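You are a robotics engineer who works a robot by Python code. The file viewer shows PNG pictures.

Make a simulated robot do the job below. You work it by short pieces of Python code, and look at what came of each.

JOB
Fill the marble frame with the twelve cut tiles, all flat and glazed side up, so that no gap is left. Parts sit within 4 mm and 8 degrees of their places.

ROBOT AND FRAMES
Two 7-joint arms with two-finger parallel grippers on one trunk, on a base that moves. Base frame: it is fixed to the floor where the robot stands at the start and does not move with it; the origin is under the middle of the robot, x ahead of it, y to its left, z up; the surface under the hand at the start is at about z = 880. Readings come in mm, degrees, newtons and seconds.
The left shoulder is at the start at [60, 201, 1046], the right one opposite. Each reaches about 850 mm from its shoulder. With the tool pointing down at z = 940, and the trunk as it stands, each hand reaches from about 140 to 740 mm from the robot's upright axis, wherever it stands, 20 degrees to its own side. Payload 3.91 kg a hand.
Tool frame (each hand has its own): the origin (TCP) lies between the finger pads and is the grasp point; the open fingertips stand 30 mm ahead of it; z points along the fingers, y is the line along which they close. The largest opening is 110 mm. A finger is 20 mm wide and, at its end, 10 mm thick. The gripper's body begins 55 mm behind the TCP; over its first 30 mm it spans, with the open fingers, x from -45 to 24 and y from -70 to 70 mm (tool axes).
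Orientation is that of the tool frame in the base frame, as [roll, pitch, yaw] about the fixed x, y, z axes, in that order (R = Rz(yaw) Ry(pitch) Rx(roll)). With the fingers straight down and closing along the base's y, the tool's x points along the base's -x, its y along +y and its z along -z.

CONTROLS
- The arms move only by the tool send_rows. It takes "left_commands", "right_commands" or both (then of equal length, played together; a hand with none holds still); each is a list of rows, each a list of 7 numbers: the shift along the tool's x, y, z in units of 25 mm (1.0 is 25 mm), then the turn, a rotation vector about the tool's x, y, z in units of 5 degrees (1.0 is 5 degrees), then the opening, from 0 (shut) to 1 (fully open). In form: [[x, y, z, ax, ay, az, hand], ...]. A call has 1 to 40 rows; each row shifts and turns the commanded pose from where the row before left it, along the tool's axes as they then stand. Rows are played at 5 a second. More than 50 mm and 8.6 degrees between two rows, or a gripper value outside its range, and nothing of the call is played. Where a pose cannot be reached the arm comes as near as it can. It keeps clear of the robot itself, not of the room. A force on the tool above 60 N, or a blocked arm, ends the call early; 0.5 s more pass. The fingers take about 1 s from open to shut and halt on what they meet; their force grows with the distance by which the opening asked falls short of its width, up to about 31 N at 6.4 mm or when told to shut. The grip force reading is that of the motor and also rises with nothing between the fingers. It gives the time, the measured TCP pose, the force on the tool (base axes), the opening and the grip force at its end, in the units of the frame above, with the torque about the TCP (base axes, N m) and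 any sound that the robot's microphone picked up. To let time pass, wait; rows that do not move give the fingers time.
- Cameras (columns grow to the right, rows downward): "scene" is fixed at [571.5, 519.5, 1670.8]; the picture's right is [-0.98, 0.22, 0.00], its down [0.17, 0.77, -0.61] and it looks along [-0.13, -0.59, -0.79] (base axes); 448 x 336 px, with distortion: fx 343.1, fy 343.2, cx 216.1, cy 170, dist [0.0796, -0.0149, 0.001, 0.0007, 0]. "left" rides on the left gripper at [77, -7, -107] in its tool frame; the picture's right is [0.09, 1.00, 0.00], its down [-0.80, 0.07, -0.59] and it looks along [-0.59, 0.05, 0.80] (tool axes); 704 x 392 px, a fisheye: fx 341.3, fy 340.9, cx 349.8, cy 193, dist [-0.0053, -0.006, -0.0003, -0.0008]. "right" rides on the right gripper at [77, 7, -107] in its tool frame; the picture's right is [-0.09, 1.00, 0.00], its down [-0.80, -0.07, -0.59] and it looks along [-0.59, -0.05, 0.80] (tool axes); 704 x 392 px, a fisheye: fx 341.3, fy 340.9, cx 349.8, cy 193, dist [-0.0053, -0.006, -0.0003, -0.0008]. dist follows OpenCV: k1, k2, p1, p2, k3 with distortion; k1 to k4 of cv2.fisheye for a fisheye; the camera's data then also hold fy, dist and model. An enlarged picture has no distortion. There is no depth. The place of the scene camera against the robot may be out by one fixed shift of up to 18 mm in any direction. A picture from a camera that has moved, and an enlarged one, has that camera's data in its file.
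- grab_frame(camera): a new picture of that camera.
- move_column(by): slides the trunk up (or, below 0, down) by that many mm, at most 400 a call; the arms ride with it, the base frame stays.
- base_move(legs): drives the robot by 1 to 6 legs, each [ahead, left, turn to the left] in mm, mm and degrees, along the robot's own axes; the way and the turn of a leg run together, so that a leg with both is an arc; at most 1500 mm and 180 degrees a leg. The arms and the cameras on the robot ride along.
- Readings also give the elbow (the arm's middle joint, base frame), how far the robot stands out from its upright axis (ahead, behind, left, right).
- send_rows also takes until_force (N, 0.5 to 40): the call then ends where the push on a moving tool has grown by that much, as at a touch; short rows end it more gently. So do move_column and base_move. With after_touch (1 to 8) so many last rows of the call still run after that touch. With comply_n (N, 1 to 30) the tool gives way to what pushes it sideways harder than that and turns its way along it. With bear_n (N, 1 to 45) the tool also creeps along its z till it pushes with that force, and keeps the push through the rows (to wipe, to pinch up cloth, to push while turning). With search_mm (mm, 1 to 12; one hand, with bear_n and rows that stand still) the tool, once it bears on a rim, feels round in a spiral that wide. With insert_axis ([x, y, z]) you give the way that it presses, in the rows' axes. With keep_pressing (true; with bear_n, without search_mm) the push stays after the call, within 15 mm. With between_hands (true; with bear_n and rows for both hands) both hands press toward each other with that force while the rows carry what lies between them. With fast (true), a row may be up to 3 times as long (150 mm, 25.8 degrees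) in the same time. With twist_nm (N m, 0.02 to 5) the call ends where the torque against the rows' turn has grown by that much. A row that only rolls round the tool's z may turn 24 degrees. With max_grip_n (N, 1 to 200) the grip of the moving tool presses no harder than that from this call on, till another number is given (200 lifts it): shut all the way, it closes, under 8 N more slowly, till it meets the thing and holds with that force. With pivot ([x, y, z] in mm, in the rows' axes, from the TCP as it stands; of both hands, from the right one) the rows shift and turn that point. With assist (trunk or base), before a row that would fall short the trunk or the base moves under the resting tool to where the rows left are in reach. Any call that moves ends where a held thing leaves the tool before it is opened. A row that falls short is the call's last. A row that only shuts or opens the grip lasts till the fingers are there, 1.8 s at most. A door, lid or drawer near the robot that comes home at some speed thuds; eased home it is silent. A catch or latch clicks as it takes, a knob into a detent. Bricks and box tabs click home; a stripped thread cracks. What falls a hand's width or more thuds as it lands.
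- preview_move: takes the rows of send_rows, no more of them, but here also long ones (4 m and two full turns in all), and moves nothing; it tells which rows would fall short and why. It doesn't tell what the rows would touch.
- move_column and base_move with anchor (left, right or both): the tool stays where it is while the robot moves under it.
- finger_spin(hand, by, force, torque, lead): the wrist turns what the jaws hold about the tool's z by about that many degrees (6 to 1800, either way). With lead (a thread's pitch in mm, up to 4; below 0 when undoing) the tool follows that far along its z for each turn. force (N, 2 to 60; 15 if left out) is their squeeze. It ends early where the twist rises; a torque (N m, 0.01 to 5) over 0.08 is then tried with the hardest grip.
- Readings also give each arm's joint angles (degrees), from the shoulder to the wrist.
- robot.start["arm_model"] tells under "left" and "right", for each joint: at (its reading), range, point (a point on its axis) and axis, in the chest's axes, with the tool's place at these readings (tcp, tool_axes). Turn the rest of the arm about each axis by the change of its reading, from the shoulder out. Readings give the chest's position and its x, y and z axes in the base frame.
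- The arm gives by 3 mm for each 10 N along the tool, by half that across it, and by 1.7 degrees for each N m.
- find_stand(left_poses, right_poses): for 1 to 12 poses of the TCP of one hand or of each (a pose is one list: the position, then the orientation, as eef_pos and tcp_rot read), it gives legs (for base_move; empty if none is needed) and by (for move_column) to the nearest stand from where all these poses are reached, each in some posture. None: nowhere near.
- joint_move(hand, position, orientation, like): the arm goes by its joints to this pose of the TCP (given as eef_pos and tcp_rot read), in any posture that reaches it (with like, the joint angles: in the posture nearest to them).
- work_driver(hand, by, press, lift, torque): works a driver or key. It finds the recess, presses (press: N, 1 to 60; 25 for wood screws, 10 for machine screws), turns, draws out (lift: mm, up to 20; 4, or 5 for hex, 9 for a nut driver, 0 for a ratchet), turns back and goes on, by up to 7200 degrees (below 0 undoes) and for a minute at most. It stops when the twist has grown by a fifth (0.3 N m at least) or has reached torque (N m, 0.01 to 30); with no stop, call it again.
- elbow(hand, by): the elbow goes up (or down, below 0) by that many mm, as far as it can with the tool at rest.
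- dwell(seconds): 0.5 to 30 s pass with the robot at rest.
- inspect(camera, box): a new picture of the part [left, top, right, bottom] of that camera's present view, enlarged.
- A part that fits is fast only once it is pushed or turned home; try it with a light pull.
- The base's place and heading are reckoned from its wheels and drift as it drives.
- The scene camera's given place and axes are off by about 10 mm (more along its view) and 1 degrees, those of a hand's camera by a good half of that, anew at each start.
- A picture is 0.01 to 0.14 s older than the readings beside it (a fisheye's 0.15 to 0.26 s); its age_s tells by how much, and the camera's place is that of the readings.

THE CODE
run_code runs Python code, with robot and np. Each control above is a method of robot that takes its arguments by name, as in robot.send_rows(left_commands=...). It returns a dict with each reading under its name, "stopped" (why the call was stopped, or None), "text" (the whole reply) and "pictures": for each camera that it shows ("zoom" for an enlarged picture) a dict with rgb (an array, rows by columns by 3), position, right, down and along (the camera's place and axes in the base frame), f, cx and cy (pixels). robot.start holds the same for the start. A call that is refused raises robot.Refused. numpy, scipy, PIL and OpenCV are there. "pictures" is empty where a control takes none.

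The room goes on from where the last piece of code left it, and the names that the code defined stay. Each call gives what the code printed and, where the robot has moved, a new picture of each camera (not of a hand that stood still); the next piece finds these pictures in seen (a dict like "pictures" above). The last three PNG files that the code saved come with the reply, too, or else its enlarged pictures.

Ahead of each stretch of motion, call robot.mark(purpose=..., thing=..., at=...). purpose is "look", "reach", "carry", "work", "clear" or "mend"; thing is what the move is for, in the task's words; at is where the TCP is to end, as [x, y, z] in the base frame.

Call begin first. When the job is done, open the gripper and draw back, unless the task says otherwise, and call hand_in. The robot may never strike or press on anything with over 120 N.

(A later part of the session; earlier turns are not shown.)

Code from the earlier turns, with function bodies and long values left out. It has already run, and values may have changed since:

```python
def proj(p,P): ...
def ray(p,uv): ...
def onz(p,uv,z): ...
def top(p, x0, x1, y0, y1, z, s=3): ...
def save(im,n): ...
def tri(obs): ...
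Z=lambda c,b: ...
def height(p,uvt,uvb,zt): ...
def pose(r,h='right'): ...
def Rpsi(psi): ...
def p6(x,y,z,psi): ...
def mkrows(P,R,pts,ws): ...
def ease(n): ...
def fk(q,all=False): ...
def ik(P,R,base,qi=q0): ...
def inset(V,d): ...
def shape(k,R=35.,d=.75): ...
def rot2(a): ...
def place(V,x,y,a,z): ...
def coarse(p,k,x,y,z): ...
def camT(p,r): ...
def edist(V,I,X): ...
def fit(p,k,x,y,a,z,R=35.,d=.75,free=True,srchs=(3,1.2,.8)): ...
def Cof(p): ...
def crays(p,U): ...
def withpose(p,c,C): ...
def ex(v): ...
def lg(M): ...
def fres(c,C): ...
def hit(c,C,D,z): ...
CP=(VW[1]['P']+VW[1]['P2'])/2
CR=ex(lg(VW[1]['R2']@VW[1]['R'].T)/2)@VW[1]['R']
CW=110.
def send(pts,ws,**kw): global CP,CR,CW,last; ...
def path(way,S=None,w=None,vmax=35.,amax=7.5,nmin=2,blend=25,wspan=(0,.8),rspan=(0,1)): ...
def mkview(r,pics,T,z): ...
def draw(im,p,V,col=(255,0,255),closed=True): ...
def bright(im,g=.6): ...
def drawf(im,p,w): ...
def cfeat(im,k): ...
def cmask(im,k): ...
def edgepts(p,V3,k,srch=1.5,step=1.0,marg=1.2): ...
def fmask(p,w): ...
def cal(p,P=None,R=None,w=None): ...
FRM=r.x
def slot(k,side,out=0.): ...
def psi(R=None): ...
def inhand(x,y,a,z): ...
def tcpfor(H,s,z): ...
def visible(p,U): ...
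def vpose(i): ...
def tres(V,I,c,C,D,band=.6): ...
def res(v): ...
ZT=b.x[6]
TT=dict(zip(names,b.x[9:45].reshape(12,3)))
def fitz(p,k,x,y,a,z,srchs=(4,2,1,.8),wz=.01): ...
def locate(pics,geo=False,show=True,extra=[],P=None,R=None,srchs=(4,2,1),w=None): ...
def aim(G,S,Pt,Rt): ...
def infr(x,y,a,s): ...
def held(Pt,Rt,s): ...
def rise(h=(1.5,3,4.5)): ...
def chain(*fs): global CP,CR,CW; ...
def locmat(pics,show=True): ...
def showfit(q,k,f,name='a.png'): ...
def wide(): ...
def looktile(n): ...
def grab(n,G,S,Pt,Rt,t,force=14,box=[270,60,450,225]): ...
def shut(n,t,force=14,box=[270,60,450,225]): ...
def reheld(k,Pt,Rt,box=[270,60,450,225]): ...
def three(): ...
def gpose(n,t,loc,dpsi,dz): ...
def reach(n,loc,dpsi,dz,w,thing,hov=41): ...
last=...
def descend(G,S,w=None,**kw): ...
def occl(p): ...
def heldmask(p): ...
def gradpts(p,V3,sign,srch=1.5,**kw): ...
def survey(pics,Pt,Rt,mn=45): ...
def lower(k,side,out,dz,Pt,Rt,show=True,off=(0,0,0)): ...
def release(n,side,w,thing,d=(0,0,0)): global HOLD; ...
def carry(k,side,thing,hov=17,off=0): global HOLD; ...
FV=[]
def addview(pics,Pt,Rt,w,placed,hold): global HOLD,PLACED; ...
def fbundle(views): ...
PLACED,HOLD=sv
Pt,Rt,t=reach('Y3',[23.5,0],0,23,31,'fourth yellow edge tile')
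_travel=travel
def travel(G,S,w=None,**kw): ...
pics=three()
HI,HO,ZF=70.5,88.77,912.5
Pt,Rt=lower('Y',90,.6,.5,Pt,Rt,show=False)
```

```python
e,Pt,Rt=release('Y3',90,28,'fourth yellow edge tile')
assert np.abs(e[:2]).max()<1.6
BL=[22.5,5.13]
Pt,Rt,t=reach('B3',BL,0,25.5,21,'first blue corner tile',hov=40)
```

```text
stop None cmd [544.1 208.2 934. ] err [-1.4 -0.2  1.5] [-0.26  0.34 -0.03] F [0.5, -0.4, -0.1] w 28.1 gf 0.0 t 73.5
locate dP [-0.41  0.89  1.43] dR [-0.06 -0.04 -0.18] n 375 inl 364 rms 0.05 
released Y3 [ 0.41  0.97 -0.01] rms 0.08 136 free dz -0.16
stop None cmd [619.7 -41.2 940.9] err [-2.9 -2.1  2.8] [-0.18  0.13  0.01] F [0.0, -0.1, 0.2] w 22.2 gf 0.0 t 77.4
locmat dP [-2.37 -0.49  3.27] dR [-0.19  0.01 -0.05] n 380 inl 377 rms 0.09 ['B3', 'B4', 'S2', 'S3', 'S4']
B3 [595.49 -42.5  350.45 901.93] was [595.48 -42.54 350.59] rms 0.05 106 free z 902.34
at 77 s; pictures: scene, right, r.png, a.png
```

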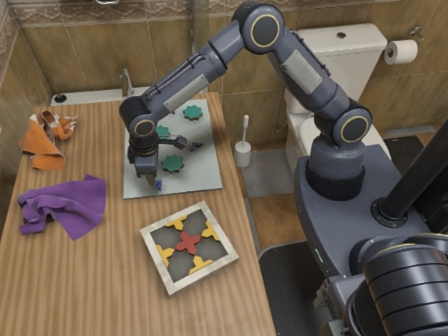

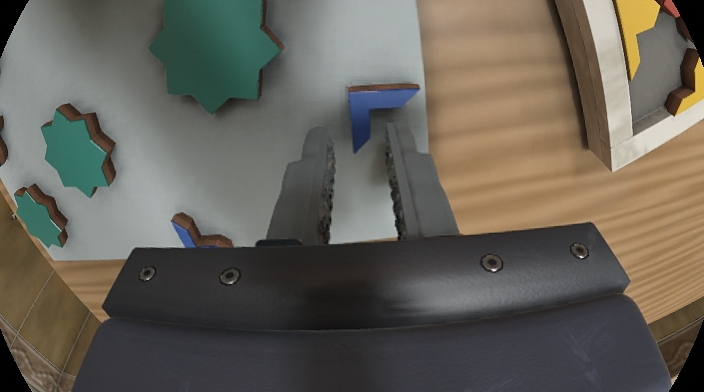

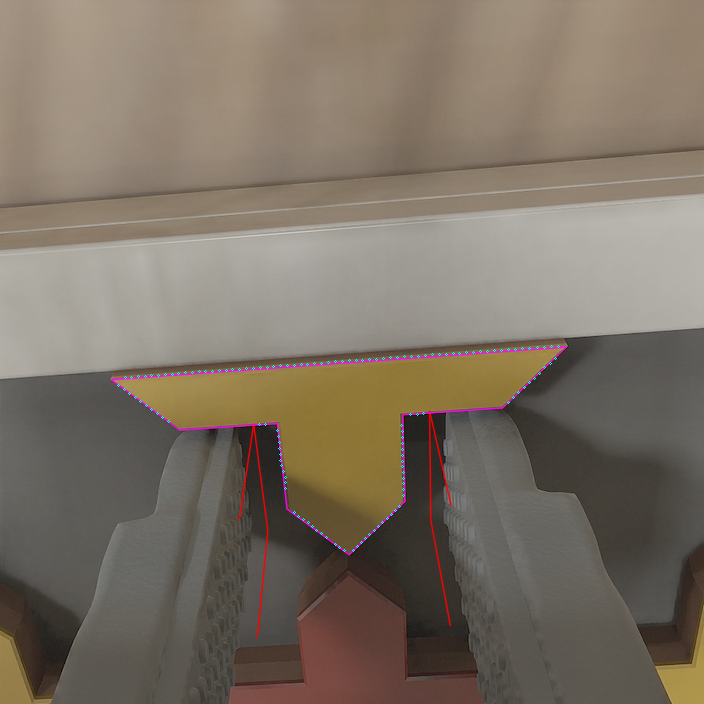

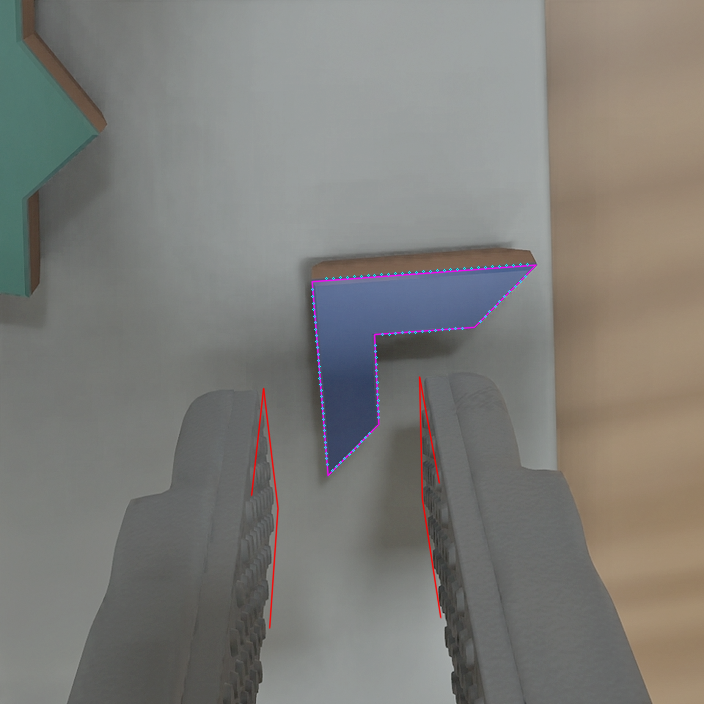

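```python
def grab(n,G,S,Pt,Rt,t,force=14,box=[270,60,450,225]):
    k=n[0];Pt=Pt.copy();Pt[2]=CP[2]+.5*(Pt[2]-CP[2])+.5*1.7
    send(*descend(*aim(G,S,Pt,Rt)))
    pics=wide();Pt,Rt=locmat(pics);q=cal(pics[1],Pt,Rt);f=fitz(q,k,*t,ZT,wz=100)
    print('before closing',(f[0][:3]-t).round(2),'hand err (tool axes)',(Rt.T@(Pt-G)).round(2))
    if np.abs(f[0][:2]-t[:2]).max()>1.5 or np.abs(Pt-G).max()>2.5: showfit(q,k,f);raise RuntimeError('off')
    return shut(n,t,force,box,G-Pt if np.abs(Pt-G).max()>.7 else None)
def shut(n,t,force=14,box=[270,60,450,225],d=None):
    k=n[0]
    if d is None: send([(CP,CR)],[0],max_grip_n=force)
    else: send([(CP+d,CR)]*3,[CW,CW,0],max_grip_n=force)
    TT.pop(n,None)
    pics=wide();Pt,Rt=locmat(pics);z=Z('right',box);q=cal(z,Pt,Rt);f=fitz(q,k,*t,ZT,wz=100);showfit(q,k,f,'g.png')
    Hh=(Rt.T@(f[0][[0,1,3]]-Pt),(f[0][2]-psi(Rt)+180)%360-180);print('in hand',Hh[0].round(2),round(Hh[1],2),'rms',round(f[1],2),len(f[2]))
    return Hh
H=grab('B3',*gpose('B3',t,BL,0,25.3),Pt,Rt,t)
assert 24<H[0][2]<26.6 and last['right_width']>6
Pt,Rt,H2=carry('B',135,'first blue corner tile',hov=18)
```

```text
stop None cmd [620.9 -40.7 924.7] err [-1.5 -1.   1.9] [-0.16  0.21  0.01] F [0.4, -0.6, 0.8] w 22.2 gf 0.2 t 79.3
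locmat dP [-1.42 -0.94  1.74] dR [-0.15  0.1  -0.03] n 290 inl 290 rms 0.11 ['B3', 'S2', 'S3']
before closing [-0.01 -0.    0.01] hand err (tool axes) [-1.01 -0.29  0.74]
stop None cmd [620.  -40.2 925.5] err [-1.6 -2.9  2.9] [ 0.09 -0.14 -0.09] F [0.8, 1.2, 2.3] w 7.6 gf 23.5 t 81.1
locmat dP [-1.45 -1.05  2.31] dR [-0.02  0.07  0.03] n 220 inl 220 rms 0.11 ['S2', 'S3']
in hand [22.64 -5.2  25.78] -0.31 rms 0.05 70
stop None cmd [482.  188.8 955.5] err [-1.6 -0.4  1.2] [-0.22  0.04  0.22] F [0.0, -0.1, -0.2] w 7.8 gf 22.8 t 85.0
locate dP [-0.9   1.05  2.6 ] dR [-0.09  0.1  -0.35] n 442 inl 439 rms 0.06 
   Y1 0 [ 0.59 -0.25  0.63] n 128 edges 8 rms 0.08
   Y3 90 [0.4  0.98 0.04] n 231 edges 9 rms 0.04
in hand now [22.69 -5.32 25.78] -0.13 rms 0.05 62 free dz 0.99
held tile off place (u,v,deg) [-0.16 -0.12 -0.13] above seat 19.72 tips over wall 18.57 tilt [-0.31  0.14 -0.  ]
at 85 s; pictures: scene, right, g.png, l.png, h.png
```

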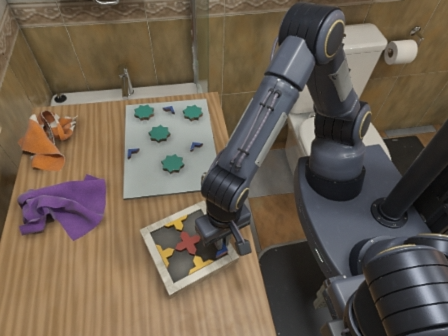

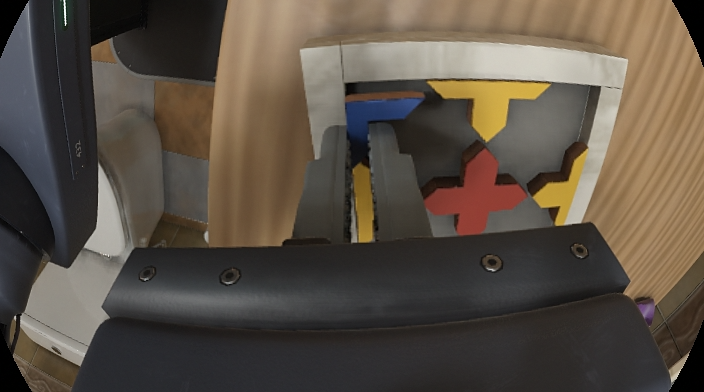

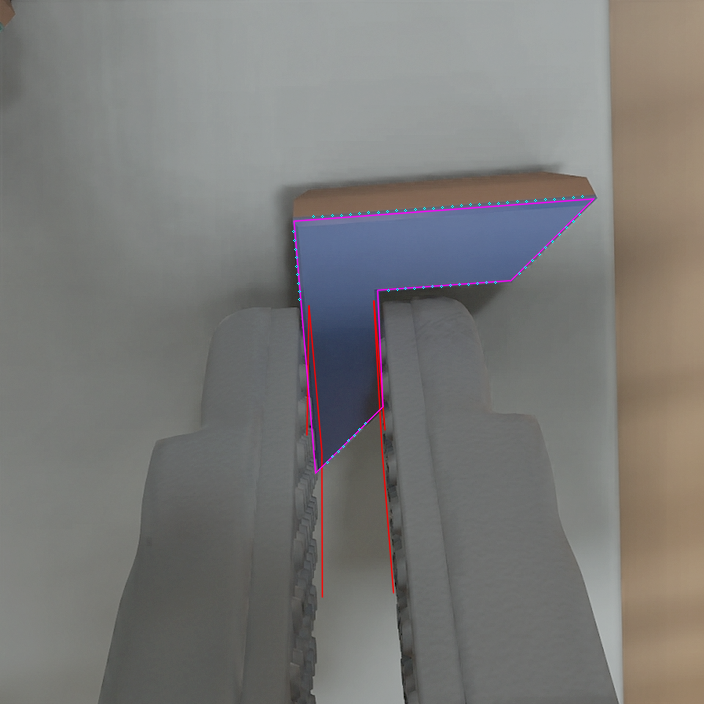

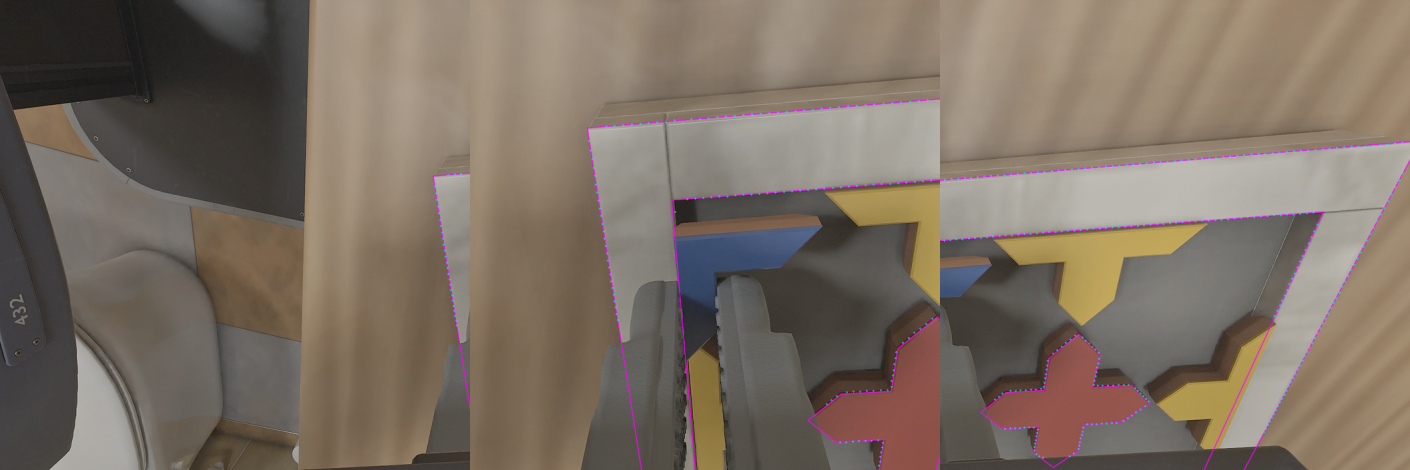

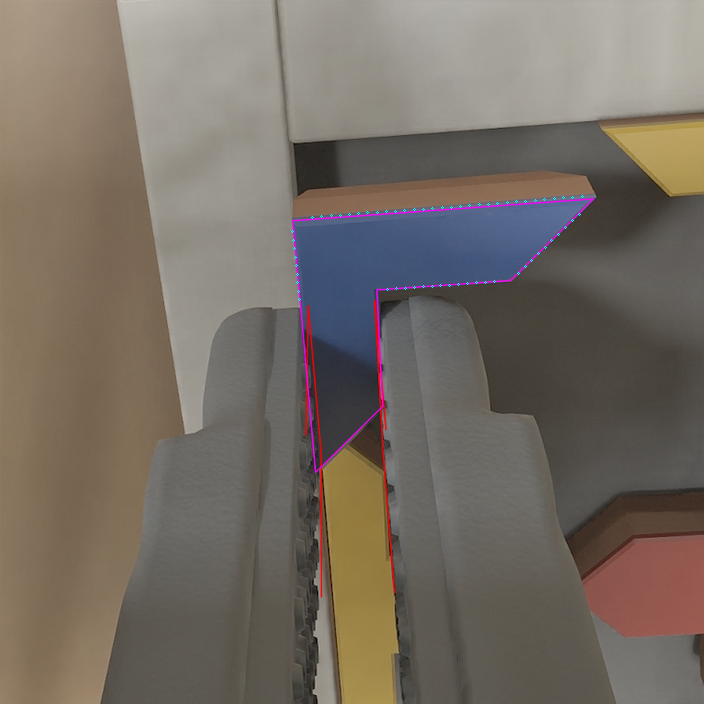

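```python
def dzB(): return max(.5,.9+FRM[3]+30-H[0][2]-ZF)
Pt,Rt=lower('B',135,.5,dzB(),Pt,Rt,show=True)
```

```text
stop None cmd [481.5 189.2 937.8] err [-1.4 -1.5  3.4] [-0.02  0.23  0.09] F [-0.3, -0.7, 7.2] w 7.8 gf 23.2 t 86.9
locate dP [-0.43  0.77  3.65] dR [-0.13  0.04 -0.28] n 346 inl 342 rms 0.07 
   Y1 0 [ 0.61 -0.09  0.7 ] n 77 edges 6 rms 0.26
   Y3 90 [0.47 0.95 0.02] n 207 edges 9 rms 0.04
held tile off place (u,v,deg) [-0.14  0.18 -0.06] above seat 3.26 tips over wall 1.95 tilt [0.16 0.12 0.  ]
at 87 s; pictures: scene, right, l.png
```

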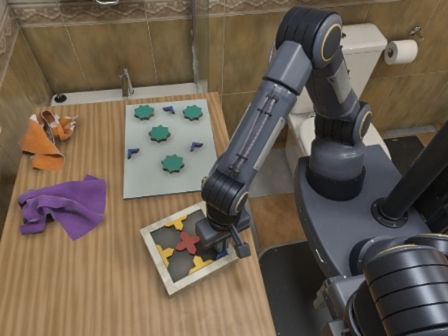

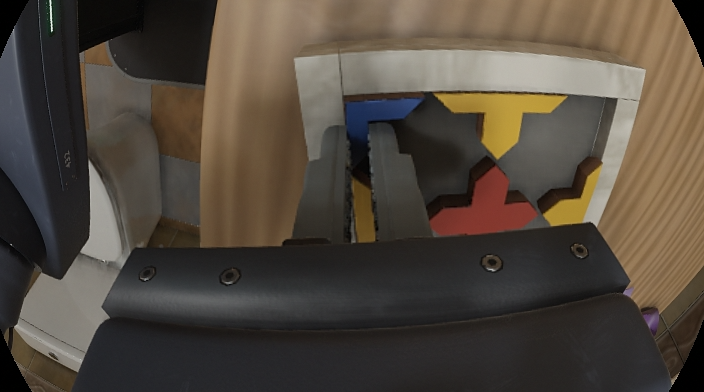

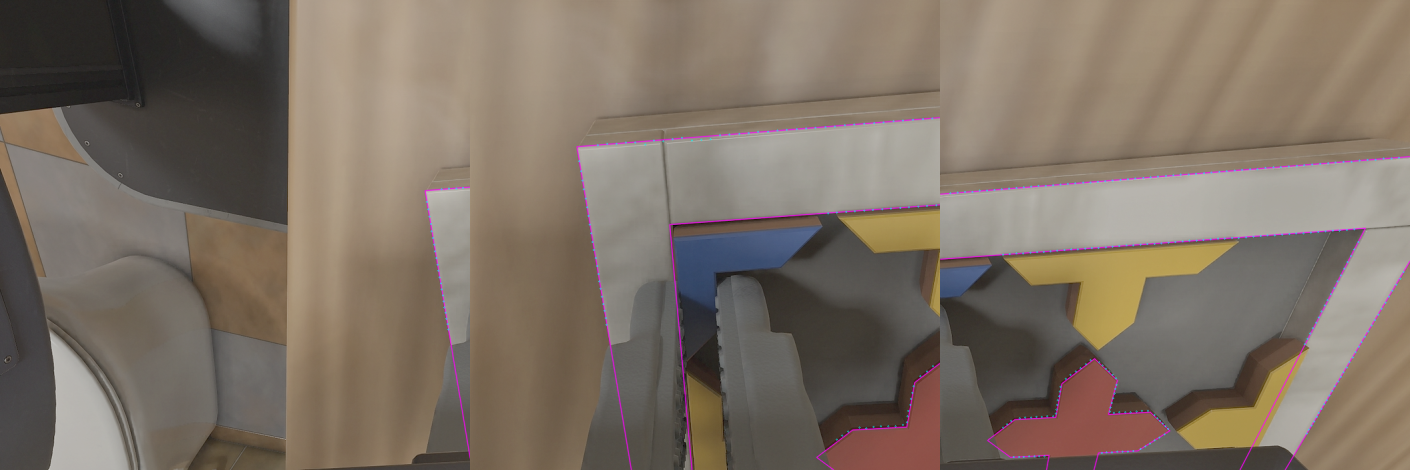

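```python
e,Pt,Rt=release('B3',135,15,'first blue corner tile',(-.2,.2,1.5))
pics=three();survey(pics,Pt,Rt);save(bright(pics[1]['rgb']),'b.png')
```

```text
stop None cmd [481.3 189.3 939.3] err [-0.4  0.7  2.8] [-0.17 -0.34  0.09] F [2.2, -0.4, 4.1] w 14.7 gf 0.3 t 87.8
locate dP [0.41 1.09 2.23] dR [-0.17  0.12 -0.28] n 362 inl 356 rms 0.07 
released B3 [0.35 0.04 1.4 ] rms 0.07 81 free dz 1.43
   Y1 0 [ 0.61 -0.05  0.84] n 81 edges 6 rms 0.11
   Y4 180 [-0.39 -2.28 -0.43] n 51 edges 3 rms 0.1
   Y3 90 [0.45 0.96 0.  ] n 216 edges 9 rms 0.04
   B3 135 [0.35 0.06 1.39] n 106 edges 5 rms 0.09
at 88 s; pictures: scene, right, r.png, b.png
```

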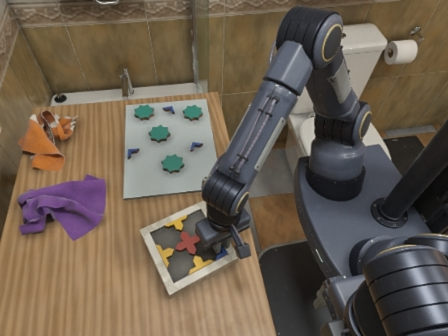

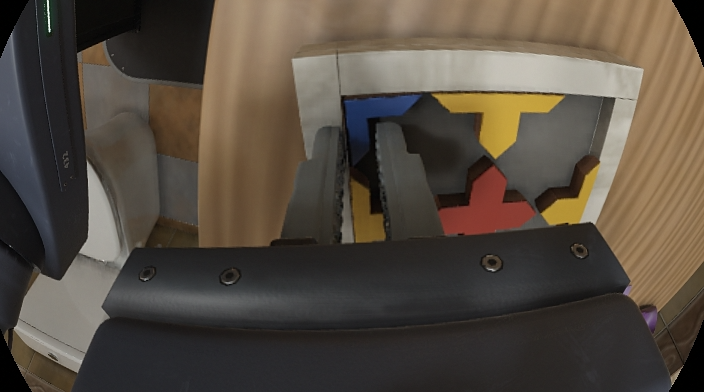

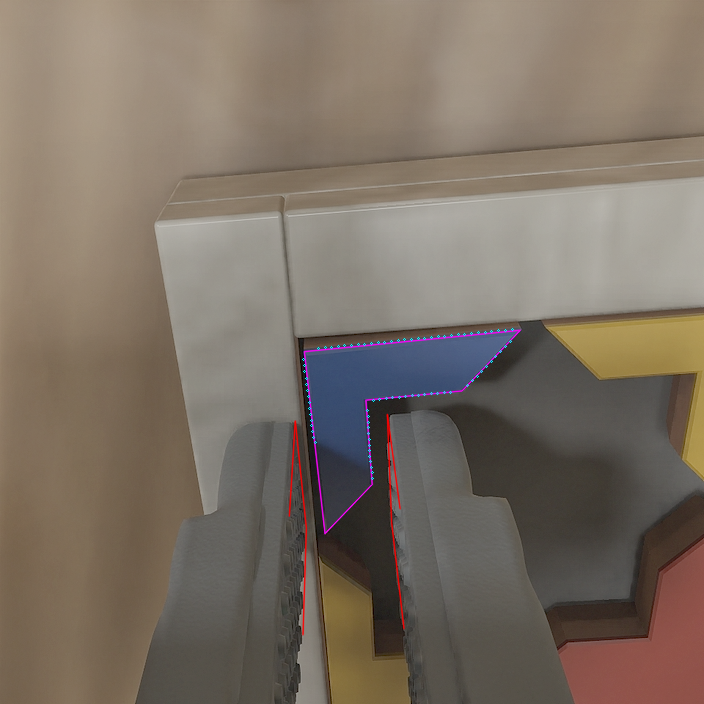

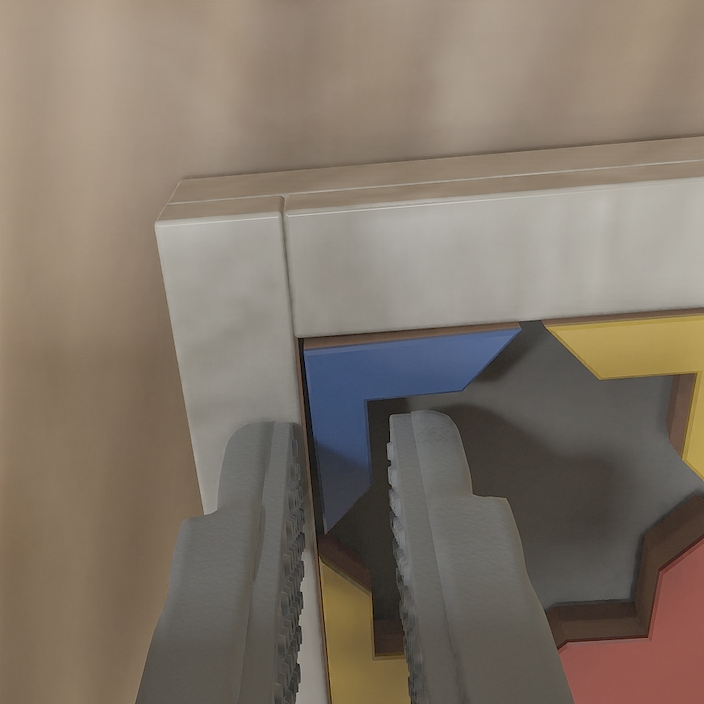

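```python
def dzB(): return max(.5,2.8+FRM[3]+30-H[0][2]-ZF)
Pt,Rt,t=reach('B2',BL,0,26.8,21,'second blue corner tile',hov=41)
assert np.abs(t-TT['B2']).max()<1.5
H=grab('B2',*gpose('B2',t,BL,0,26.8),Pt,Rt,t)
assert 25.5<H[0][2]<27.8 and last['right_width']>6
Pt,Rt,H2=carry('B',225,'second blue corner tile',hov=18)
```

```text
stop None cmd [ 546.7 -325.9  941.9] err [-1.1 -2.2  2.7] [ 0.19  0.12 -0.02] F [-0.3, -0.8, 0.0] w 20.9 gf 0.0 t 94.7
locmat dP [-1.88 -0.32  1.61] dR [-0.15 -0.05 -0.07] n 279 inl 261 rms 0.09 ['B1', 'B2', 'S1', 'S2', 'S3', 'S4']
B2 [ 524.36 -333.41    6.58  901.93] was [ 523.64 -333.27    5.82] rms 0.17 76 free z 898.26
stop None cmd [ 548.  -325.4  927.1] err [-2.2 -1.1  1.7] [ 0.17 -0.21  0.23] F [-0.1, -0.4, 0.9] w 20.9 gf 0.1 t 96.6
locmat dP [-1.9   0.48  1.1 ] dR [-0.1  -0.03 -0.14] n 228 inl 215 rms 0.1 ['B2', 'S1', 'S2', 'S3', 'S4']
before closing [-0.84  0.17 -0.98] hand err (tool axes) [-0.07  0.8   0.55]
stop None cmd [ 548.  -326.2  927.6] err [-2.4 -1.8  1.8] [ 0.26 -0.1   0.23] F [0.4, -0.6, -0.4] w 7.9 gf 15.0 t 98.4
locmat dP [-2.29 -0.32  1.4 ] dR [-0.14  0.   -0.17] n 146 inl 146 rms 0.08 ['S1', 'S2', 'S3']
in hand [22.98 -5.37 27.02] -0.66 rms 0.13 42
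stop None cmd [530.1  86.4 956.7] err [-1.7 -2.2  1.7] [-0.22  0.04 -0.22] F [0.3, 0.1, -0.1] w 7.9 gf 14.7 t 104.6
locate dP [-1.86  0.79  0.88] dR [-0.14 -0.36 -0.21] n 421 inl 414 rms 0.06 
   Y4 180 [-0.29 -0.61 -0.06] n 225 edges 9 rms 0.13
   Y3 90 [0.33 0.98 0.06] n 121 edges 8 rms 0.09
   B3 135 [ 0.26 -0.02  1.51] n 106 edges 6 rms 0.05
in hand now [22.97 -5.32 27.02] 0.03 rms 0.09 55 free dz -2.49
held tile off place (u,v,deg) [-1.05 -0.04 -0.43] above seat 18.04 tips over wall 18.09 tilt [-0.36 -0.32 -0.  ]
at 105 s; pictures: scene, right, g.png, l.png, h.png
```

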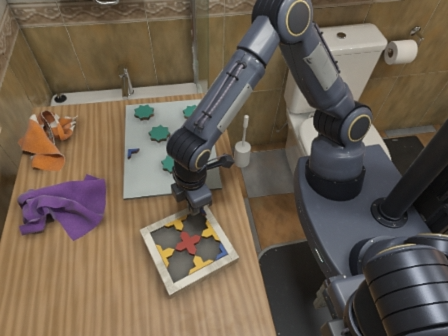

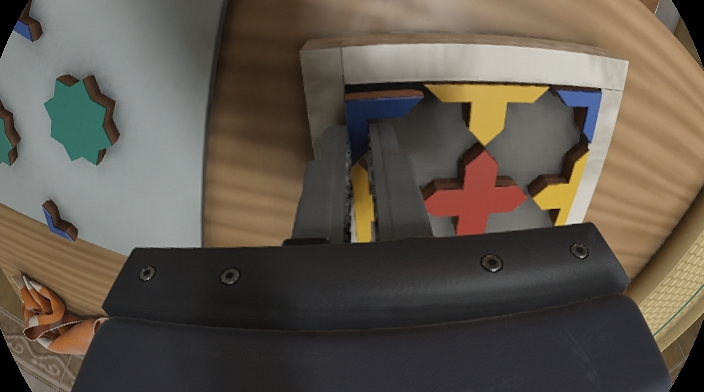

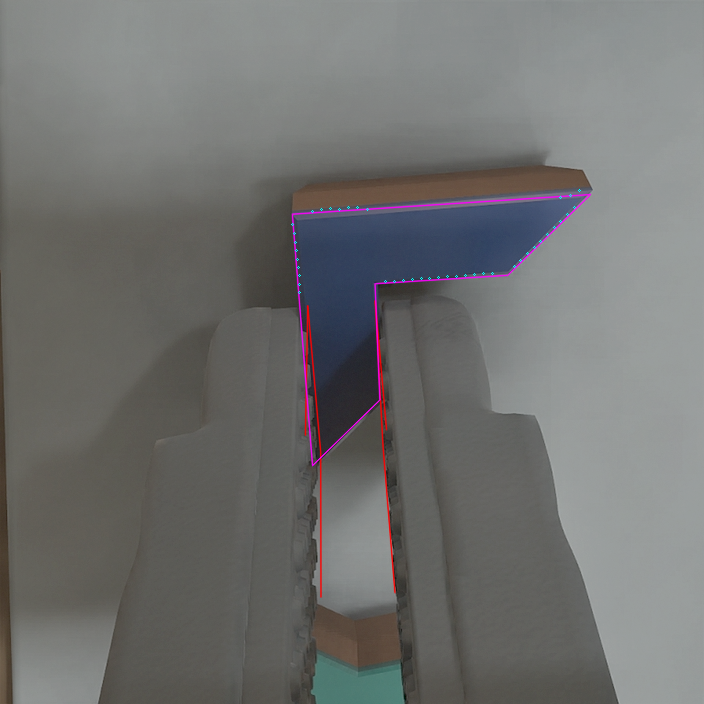

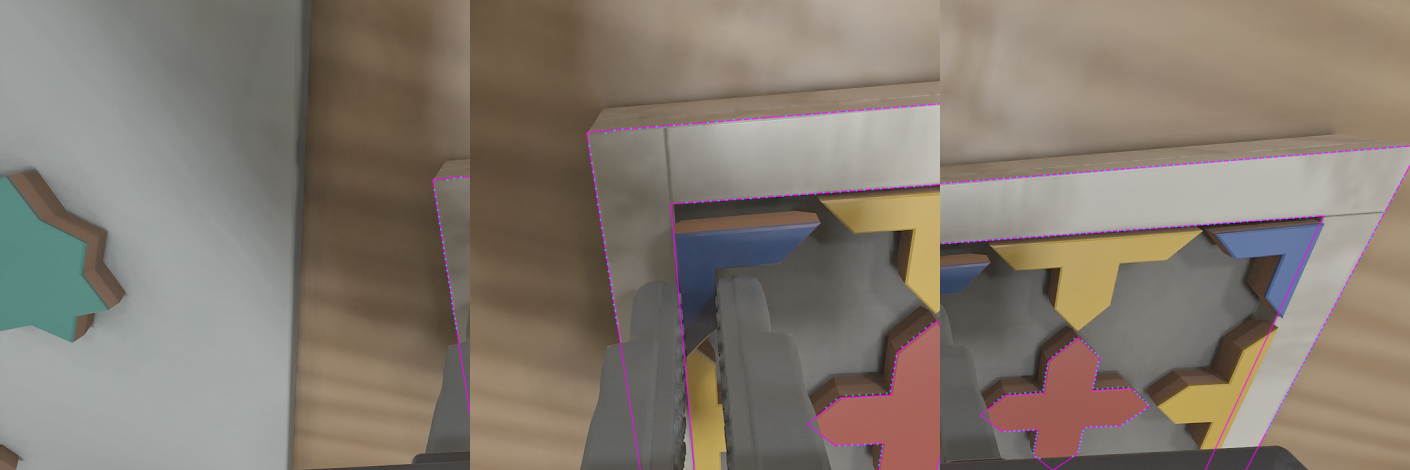

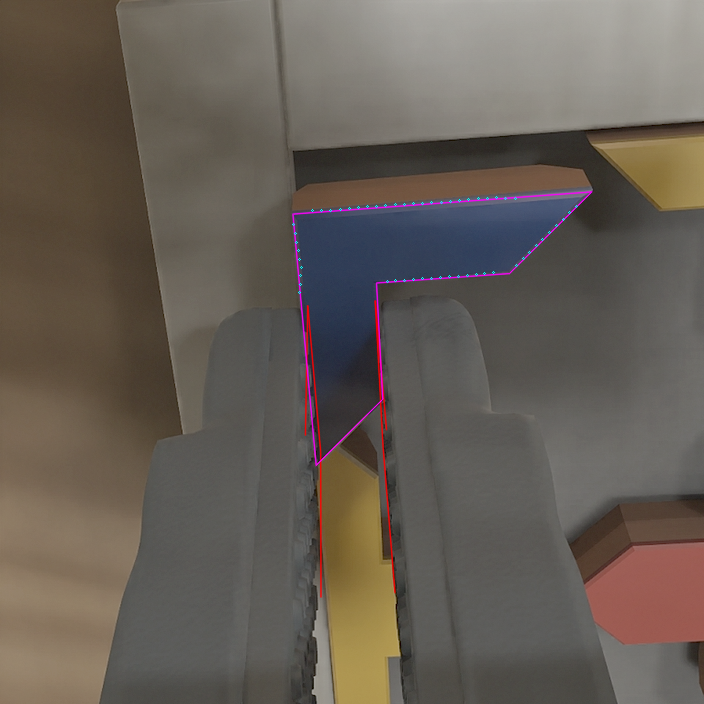

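```python
def hoff(Pt,Rt,s):
    O=Pt+Rt@H[0];return infr(O[0],O[1],psi(Rt)+H[1],s),O[2]-ZF
def setblue(n,side,thing,Pt,Rt):
    Pt,Rt=lower('B',side,.7,dzB(),Pt,Rt,show=False)
    e,dz=hoff(Pt,Rt,slot('B',side,.7));F=np.array(last['right_contact_force'])
    assert np.abs(e[:2]).max()<1.3 and dz<4.5 and np.linalg.norm(F)<3
    d=(-e[0],-e[1],min(0,dzB()-dz+.2)) if np.abs(e[:2]).max()>.6 or dz-dzB()>.8 else (0,0,0)
    return release(n,side,15,thing,d)
H=H2
e,Pt,Rt=setblue('B2',225,'second blue corner tile',Pt,Rt)
```

```text
stop None cmd [530.8  85.5 941.4] err [-1.1 -1.6  1.7] [ 0.03  0.11 -0.06] F [0.2, 0.8, 0.1] w 7.9 gf 15.1 t 106.5
locate dP [-1.95  0.4   0.77] dR [-0.16 -0.29 -0.18] n 327 inl 323 rms 0.07 
   Y4 180 [-0.29 -0.58 -0.07] n 214 edges 9 rms 0.12
   Y3 90 [0.14 0.99 0.16] n 79 edges 6 rms 0.09
   B3 135 [ 0.27 -0.01  1.49] n 106 edges 6 rms 0.05
held tile off place (u,v,deg) [-0.91 -1.    0.19] above seat 2.68 tips over wall 2.7 tilt [ 0.23  0.14 -0.  ]
stop None cmd [530.8  85.5 941.4] err [-0.6 -1.7  1.6] [ 0.    0.2  -0.06] F [-0.5, 0.0, 0.5] w 15.0 gf 0.0 t 107.4
locate dP [-1.8  -0.26  0.57] dR [-0.17 -0.31 -0.23] n 339 inl 333 rms 0.07 
released B2 [-0.57 -0.68 -0.49] rms 0.11 75 free dz -3.59
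at 107 s; pictures: scene, right, r.png
```

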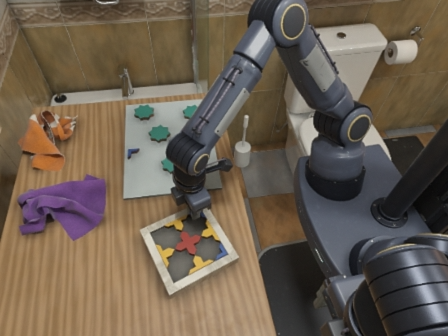

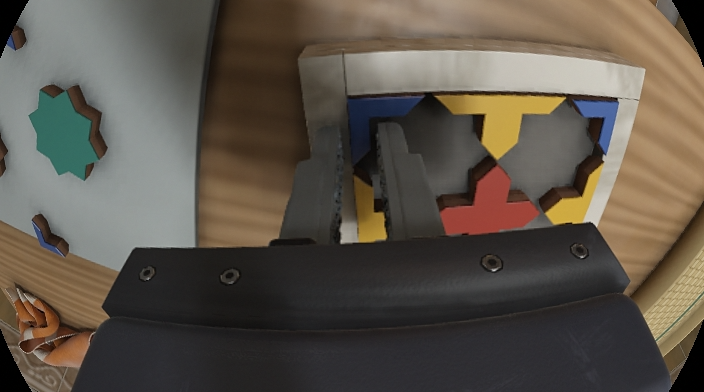

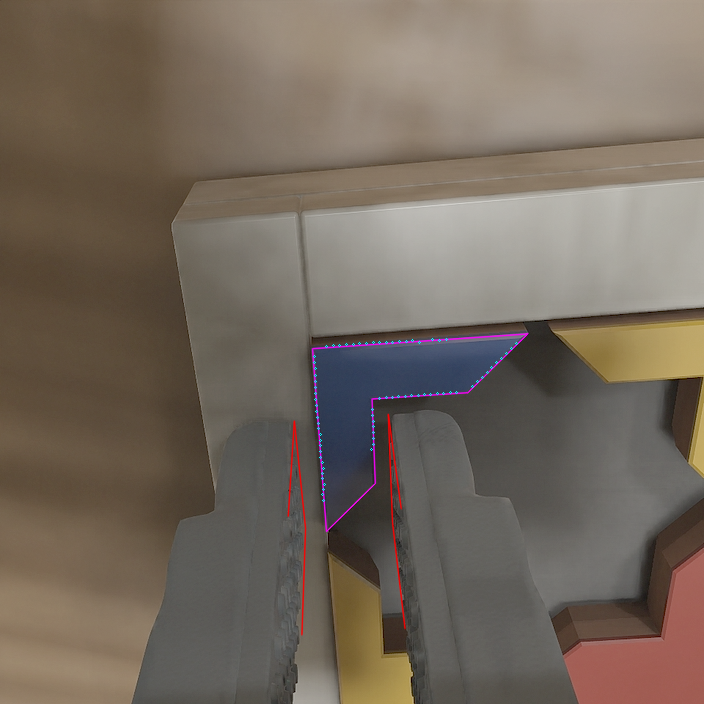

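```python
Pt,Rt,t=reach('B1',BL,0,26.8,21,'third blue corner tile',hov=41)
assert np.abs(t-TT['B1']).max()<1.5
t=(t+TT['B1'])/2
H=grab('B1',*gpose('B1',t,BL,0,26.8),Pt,Rt,t)
assert 25.5<H[0][2]<27.9 and last['right_width']>6
Pt,Rt,H2=carry('B',315,'third blue corner tile',hov=18)
```

```text
stop None cmd [ 493.4 -141.3  941.9] err [-2.3 -0.6  2. ] [ 0.13  0.05 -0.16] F [-0.4, -0.3, -0.4] w 21.2 gf 0.0 t 111.5
locmat dP [-2.24 -1.56  1.53] dR [0.21 0.02 0.06] n 260 inl 257 rms 0.07 ['B1', 'B4', 'S2', 'S3']
B1 [ 488.14 -164.01   67.34  901.93] was [ 488.27 -164.02   67.46] rms 0.05 78 free z 900.88
stop None cmd [ 494.4 -139.7  927.1] err [-2.6 -2.   2.1] [-0.09 -0.18 -0.1 ] F [0.2, 0.2, -0.1] w 21.2 gf 0.0 t 113.4
locmat dP [-2.35 -1.    2.03] dR [ 0.17  0.01 -0.02] n 240 inl 238 rms 0.09 ['B1', 'B4', 'S2', 'S3']
before closing [-0.07  0.01 -0.04] hand err (tool axes) [-0.47  0.31 -0.42]
stop None cmd [ 494.4 -139.7  927.1] err [-0.6 -0.9  2.1] [-0.11  0.05 -0.1 ] F [-0.1, 0.1, 0.4] w 8.2 gf 13.1 t 114.8
locmat dP [-1.77 -0.42  1.81] dR [ 0.14 -0.02 -0.06] n 210 inl 209 rms 0.06 ['B4', 'S2', 'S3']
in hand [23.44 -5.08 27.12] 0.08 rms 0.06 64
stop None cmd [632.7 134.6 956.8] err [-1.4 -1.7  2.3] [ 0.01 -0.41  0.01] F [-0.3, 0.0, 0.2] w 8.2 gf 12.5 t 119.7
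locate dP [-2.02 -0.04  0.52] dR [ 0.24 -0.11 -0.24] n 413 inl 392 rms 0.13 
   Y4 180 [-0.23 -0.55 -0.21] n 80 edges 8 rms 0.14
   Y2 -90 [-0.01 -1.03 -0.11] n 163 edges 5 rms 0.06
   B2 225 [-0.52 -0.84 -0.38] n 106 edges 6 rms 0.05
in hand now [23.51 -5.09 27.12] -0.01 rms 0.05 57 free dz 0.47
held tile off place (u,v,deg) [-1.31 -0.73 -0.23] above seat 17.73 tips over wall 17.84 tilt [ 0.25 -0.52 -0.  ]
at 120 s; pictures: scene, right, g.png, l.png, h.png
```

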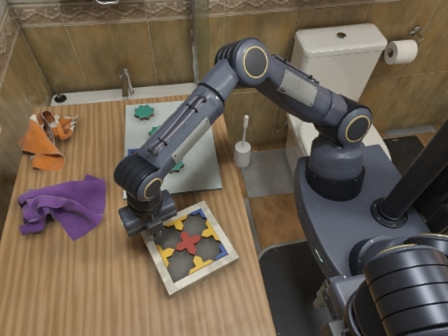

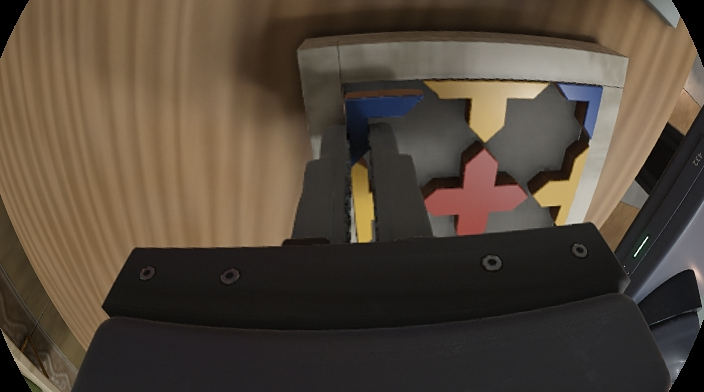

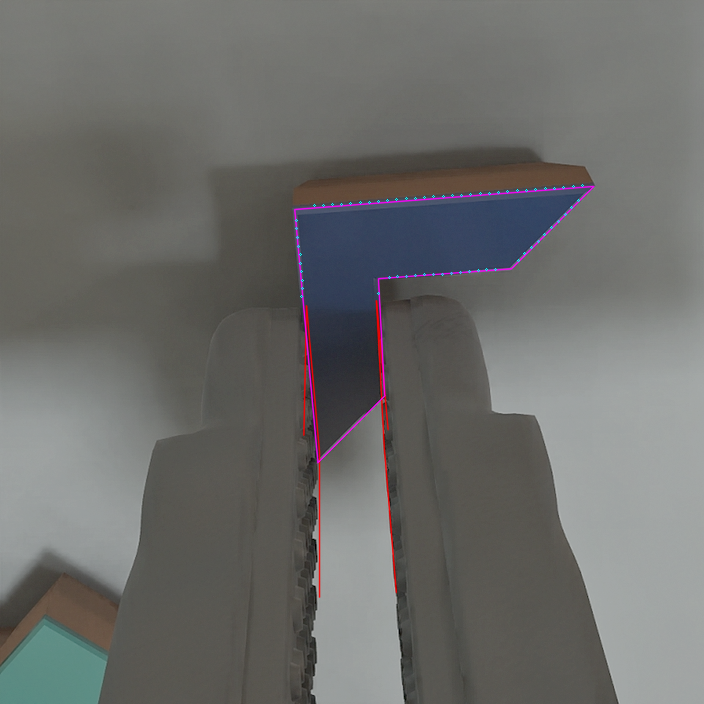

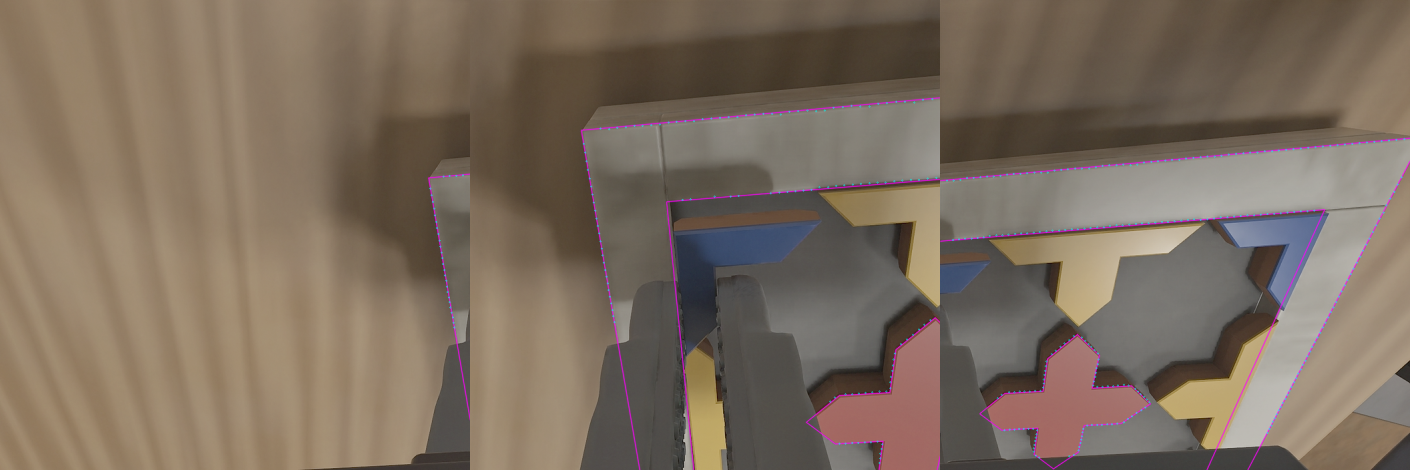

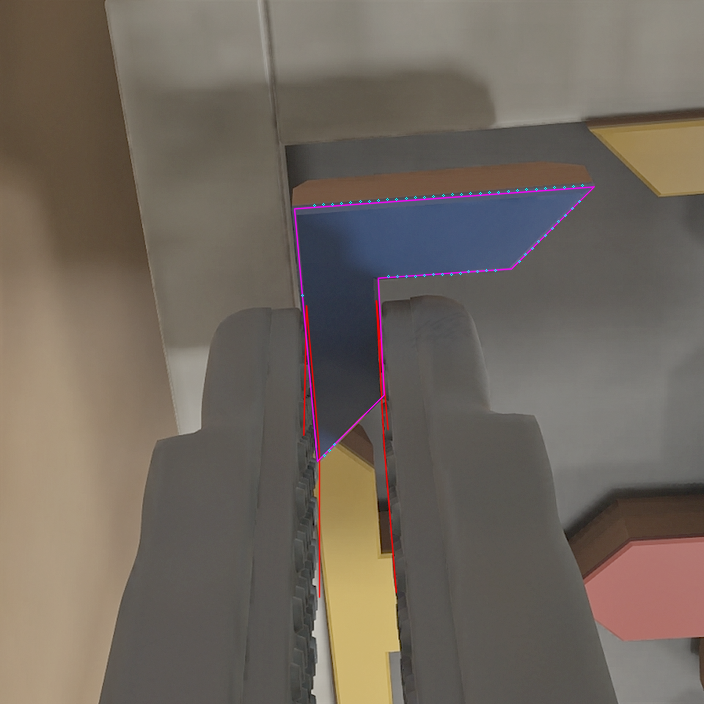

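```python
H=H2
e,Pt,Rt=setblue('B1',315,'third blue corner tile',Pt,Rt)
```

```text
stop None cmd [634.7 135.4 941.8] err [-1.4 -0.6  1.4] [-0.08 -0.09 -0.31] F [-1.7, 1.4, 1.3] w 8.2 gf 12.8 t 121.8
locate dP [-1.85 -0.49  1.57] dR [ 0.19 -0.2  -0.24] n 330 inl 298 rms 0.14 
   Y4 180 [-0.08 -0.41 -0.38] n 54 edges 6 rms 0.13
   Y2 -90 [-0.04 -1.04 -0.1 ] n 140 edges 5 rms 0.07
   B2 225 [-0.54 -0.81 -0.42] n 106 edges 6 rms 0.05
held tile off place (u,v,deg) [ 0.49 -1.24 -0.31] above seat 3.74 tips over wall 3.85 tilt [-0.14  0.22 -0.  ]
stop None cmd [634.8 135.9 940.9] err [-1.8 -1.6  1.1] [-0.3  -0.06  0.19] F [0.0, 0.0, -0.1] w 15.1 gf 0.1 t 122.7
locate dP [-1.89 -0.91  0.83] dR [ 0.32 -0.18 -0.25] n 339 inl 319 rms 0.16 
released B1 [-0.   -0.59  0.5 ] rms 0.11 83 free dz -0.07
at 123 s; pictures: scene, right, r.png
```

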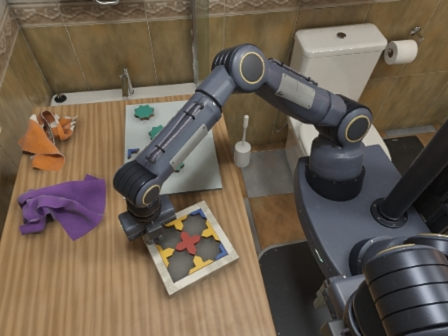

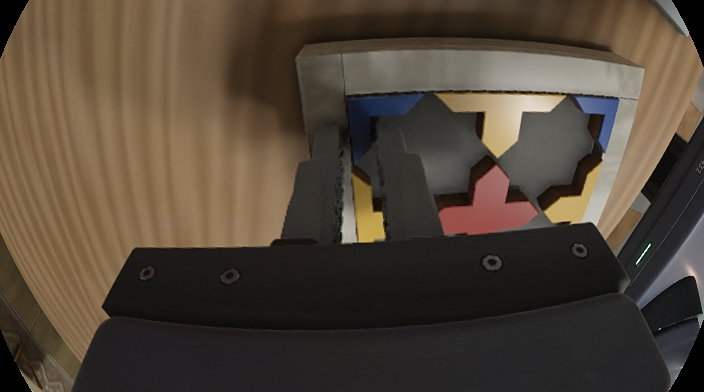

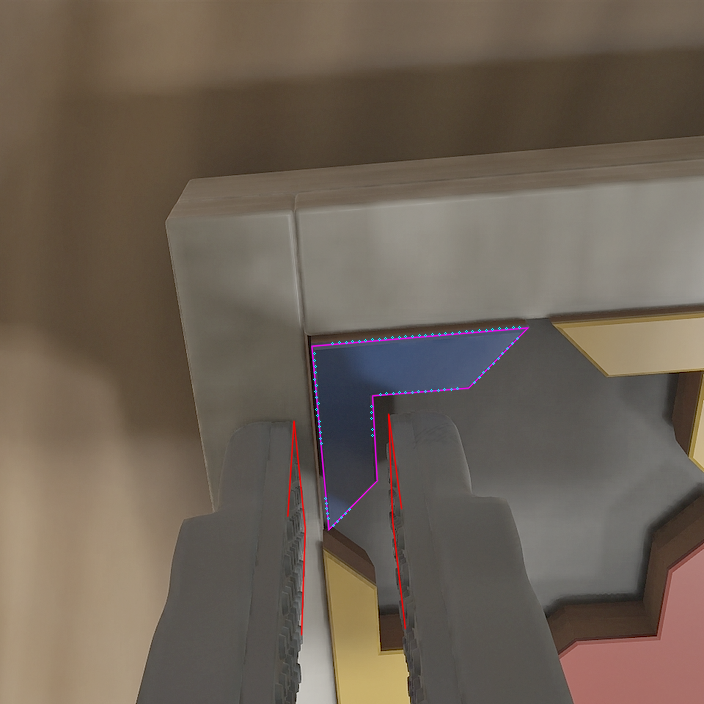

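```python
BL2=[5.13,23.8]
Pt,Rt,t=reach('B4',BL2,-90,26.8,21,'fourth blue corner tile',hov=41)
assert np.abs(t-TT['B4']).max()<1.5
t=(t+TT['B4'])/2
H=grab('B4',*gpose('B4',t,BL2,-90,26.8),Pt,Rt,t)
assert 25.5<H[0][2]<27.9 and last['right_width']>6
Pt,Rt,H2=carry('B',45,'fourth blue corner tile',hov=18)
```

```text
stop None cmd [ 656.  -167.3  941.9] err [-1.3 -2.5  2.3] [ 0.2  -0.02 -0.  ] F [-0.5, -0.7, -0.2] w 21.1 gf 0.1 t 129.2
locmat dP [-1.23 -1.67  1.22] dR [-0.15  0.05 -0.05] n 335 inl 335 rms 0.07 ['B4', 'S2', 'S3', 'S4']
B4 [ 677.86 -175.18   83.49  901.93] was [ 677.83 -175.17   83.4 ] rms 0.06 68 free z 901.94
stop None cmd [ 656.  -165.7  927.3] err [-1.7 -0.2  0.3] [ 0.24  0.   -0.1 ] F [0.0, -0.7, 0.2] w 21.1 gf 0.0 t 131.1
locmat dP [-1.54 -0.74  0.89] dR [-0.18  0.15 -0.05] n 286 inl 286 rms 0.08 ['B4', 'S2', 'S3', 'S4']
before closing [ 0.   -0.    0.06] hand err (tool axes) [0.42 0.89 0.56]
stop None cmd [ 656.3 -166.6  927.8] err [-1.5 -2.2  2. ] [ 0.11 -0.28 -0.1 ] F [-0.3, 0.0, 1.4] w 8.1 gf 12.1 t 132.7
locmat dP [-1.59 -1.31  1.71] dR [-0.07  0.14 -0.06] n 239 inl 239 rms 0.08 ['S2', 'S3', 'S4']
Traceback (most recent call last):
  File "code51", line 6, in <module>
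    H=grab('B4',*gpose('B4',t,BL2,-90,26.8),Pt,Rt,t)
  File "code44", line 8, in grab
    return shut(n,t,force,box,G-Pt if np.abs(Pt-G).max()>.7 else None)
  File "code44", line 14, in shut
    pics=wide();Pt,Rt=locmat(pics);z=Z('right',box);q=cal(z,Pt,Rt);f=fitz(q,k,*t,ZT,wz=100);showfit(q,k,f,'g.png')
                                                                                            ~~~~~~~^^^^^^^^^^^^^^^
  File "code31", line 38, in showfit
    im=bright(q['rgb']);drawf(im,q,q['w']);draw(im,q,place(shape(k,35,DD),*f[0]))
                                                                           ~^^^
TypeError: 'NoneType' object is not subscriptable
at 133 s; pictures: scene, right, a.png
```

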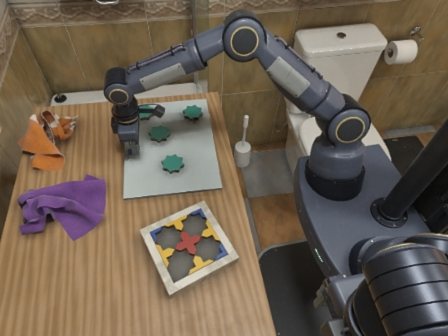

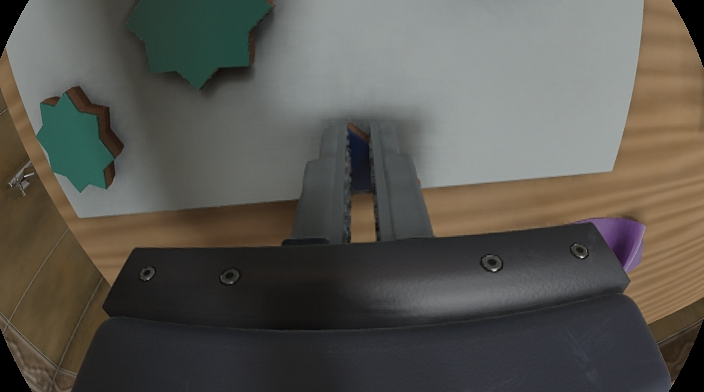

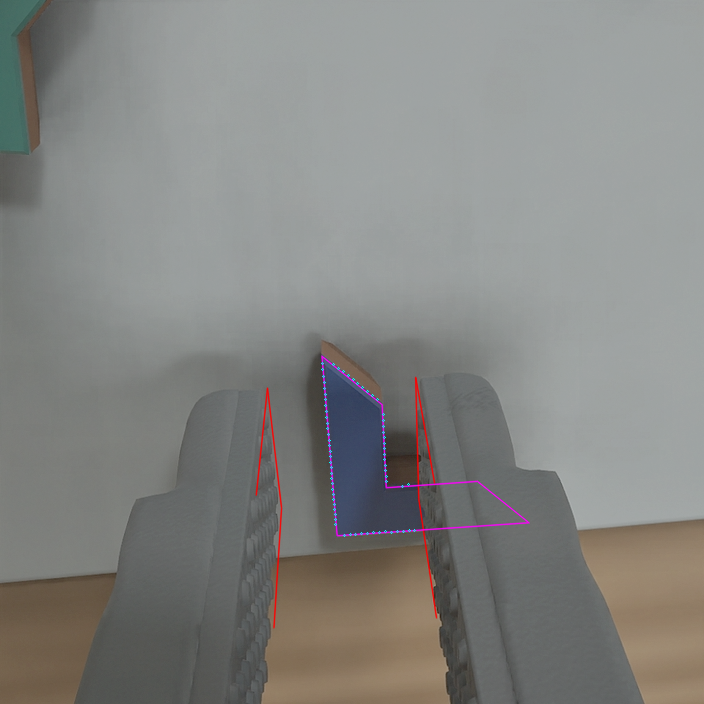

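```python
Pt,Rt=locmat(wide());h0=Rt.T@(np.r_[t[:2],ZT]-Pt);print(h0,t[2]-psi(Rt))
h0[1]=-5.2;H=(h0,90.)
def showheld(k,Pt,Rt,name,box=[300,100,430,215]):
    q=cal(Z('right',box),Pt,Rt);O=Pt+Rt@H[0];showfit(q,k,([O[0],O[1],psi(Rt)+H[1],O[2]],0,0,[]),name)
showheld('B',Pt,Rt,'g.png')
assert 25.5<H[0][2]<27.9
_reheld=reheld
def reheld(k,Pt,Rt):
    try: return _reheld(k,Pt,Rt,[270,60,450,225] if k!='S' else [240,50,480,232])
    except TypeError: showheld(k,Pt,Rt,'h.png');return H
Pt,Rt,H2=carry('B',45,'fourth blue corner tile',hov=18)
```

```text
locmat dP [-1.59 -1.31  1.71] dR [-0.07  0.14 -0.06] n 239 inl 239 rms 0.08 ['S2', 'S3', 'S4']
[-23.71190358  -4.52324637  27.68676767] 90.10596520676661
stop None cmd [606.7 223.8 957.4] err [-0.8 -1.3  0.7] [-0.19 -0.06  0.04] F [-0.6, 0.6, -0.4] w 8.1 gf 11.8 t 139.6
locate dP [-0.63 -0.5   0.09] dR [ 0.21 -0.19 -0.26] n 316 inl 316 rms 0.06 
   Y1 0 [ 0.59 -0.44  0.5 ] n 159 edges 8 rms 0.07
   Y4 180 [-0.17 -0.69  0.08] n 112 edges 9 rms 0.14
   Y3 90 [0.33 0.87 0.02] n 192 edges 9 rms 0.11
   B3 135 [ 0.38 -0.06  1.43] n 57 edges 6 rms 0.11
held tile off place (u,v,deg) [-0.07 -1.63 -0.22] above seat 17.29 tips over wall 17.98 tilt [ 0.01 -0.25  0.  ]
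at 140 s; pictures: scene, right, g.png, l.png, h.png
```

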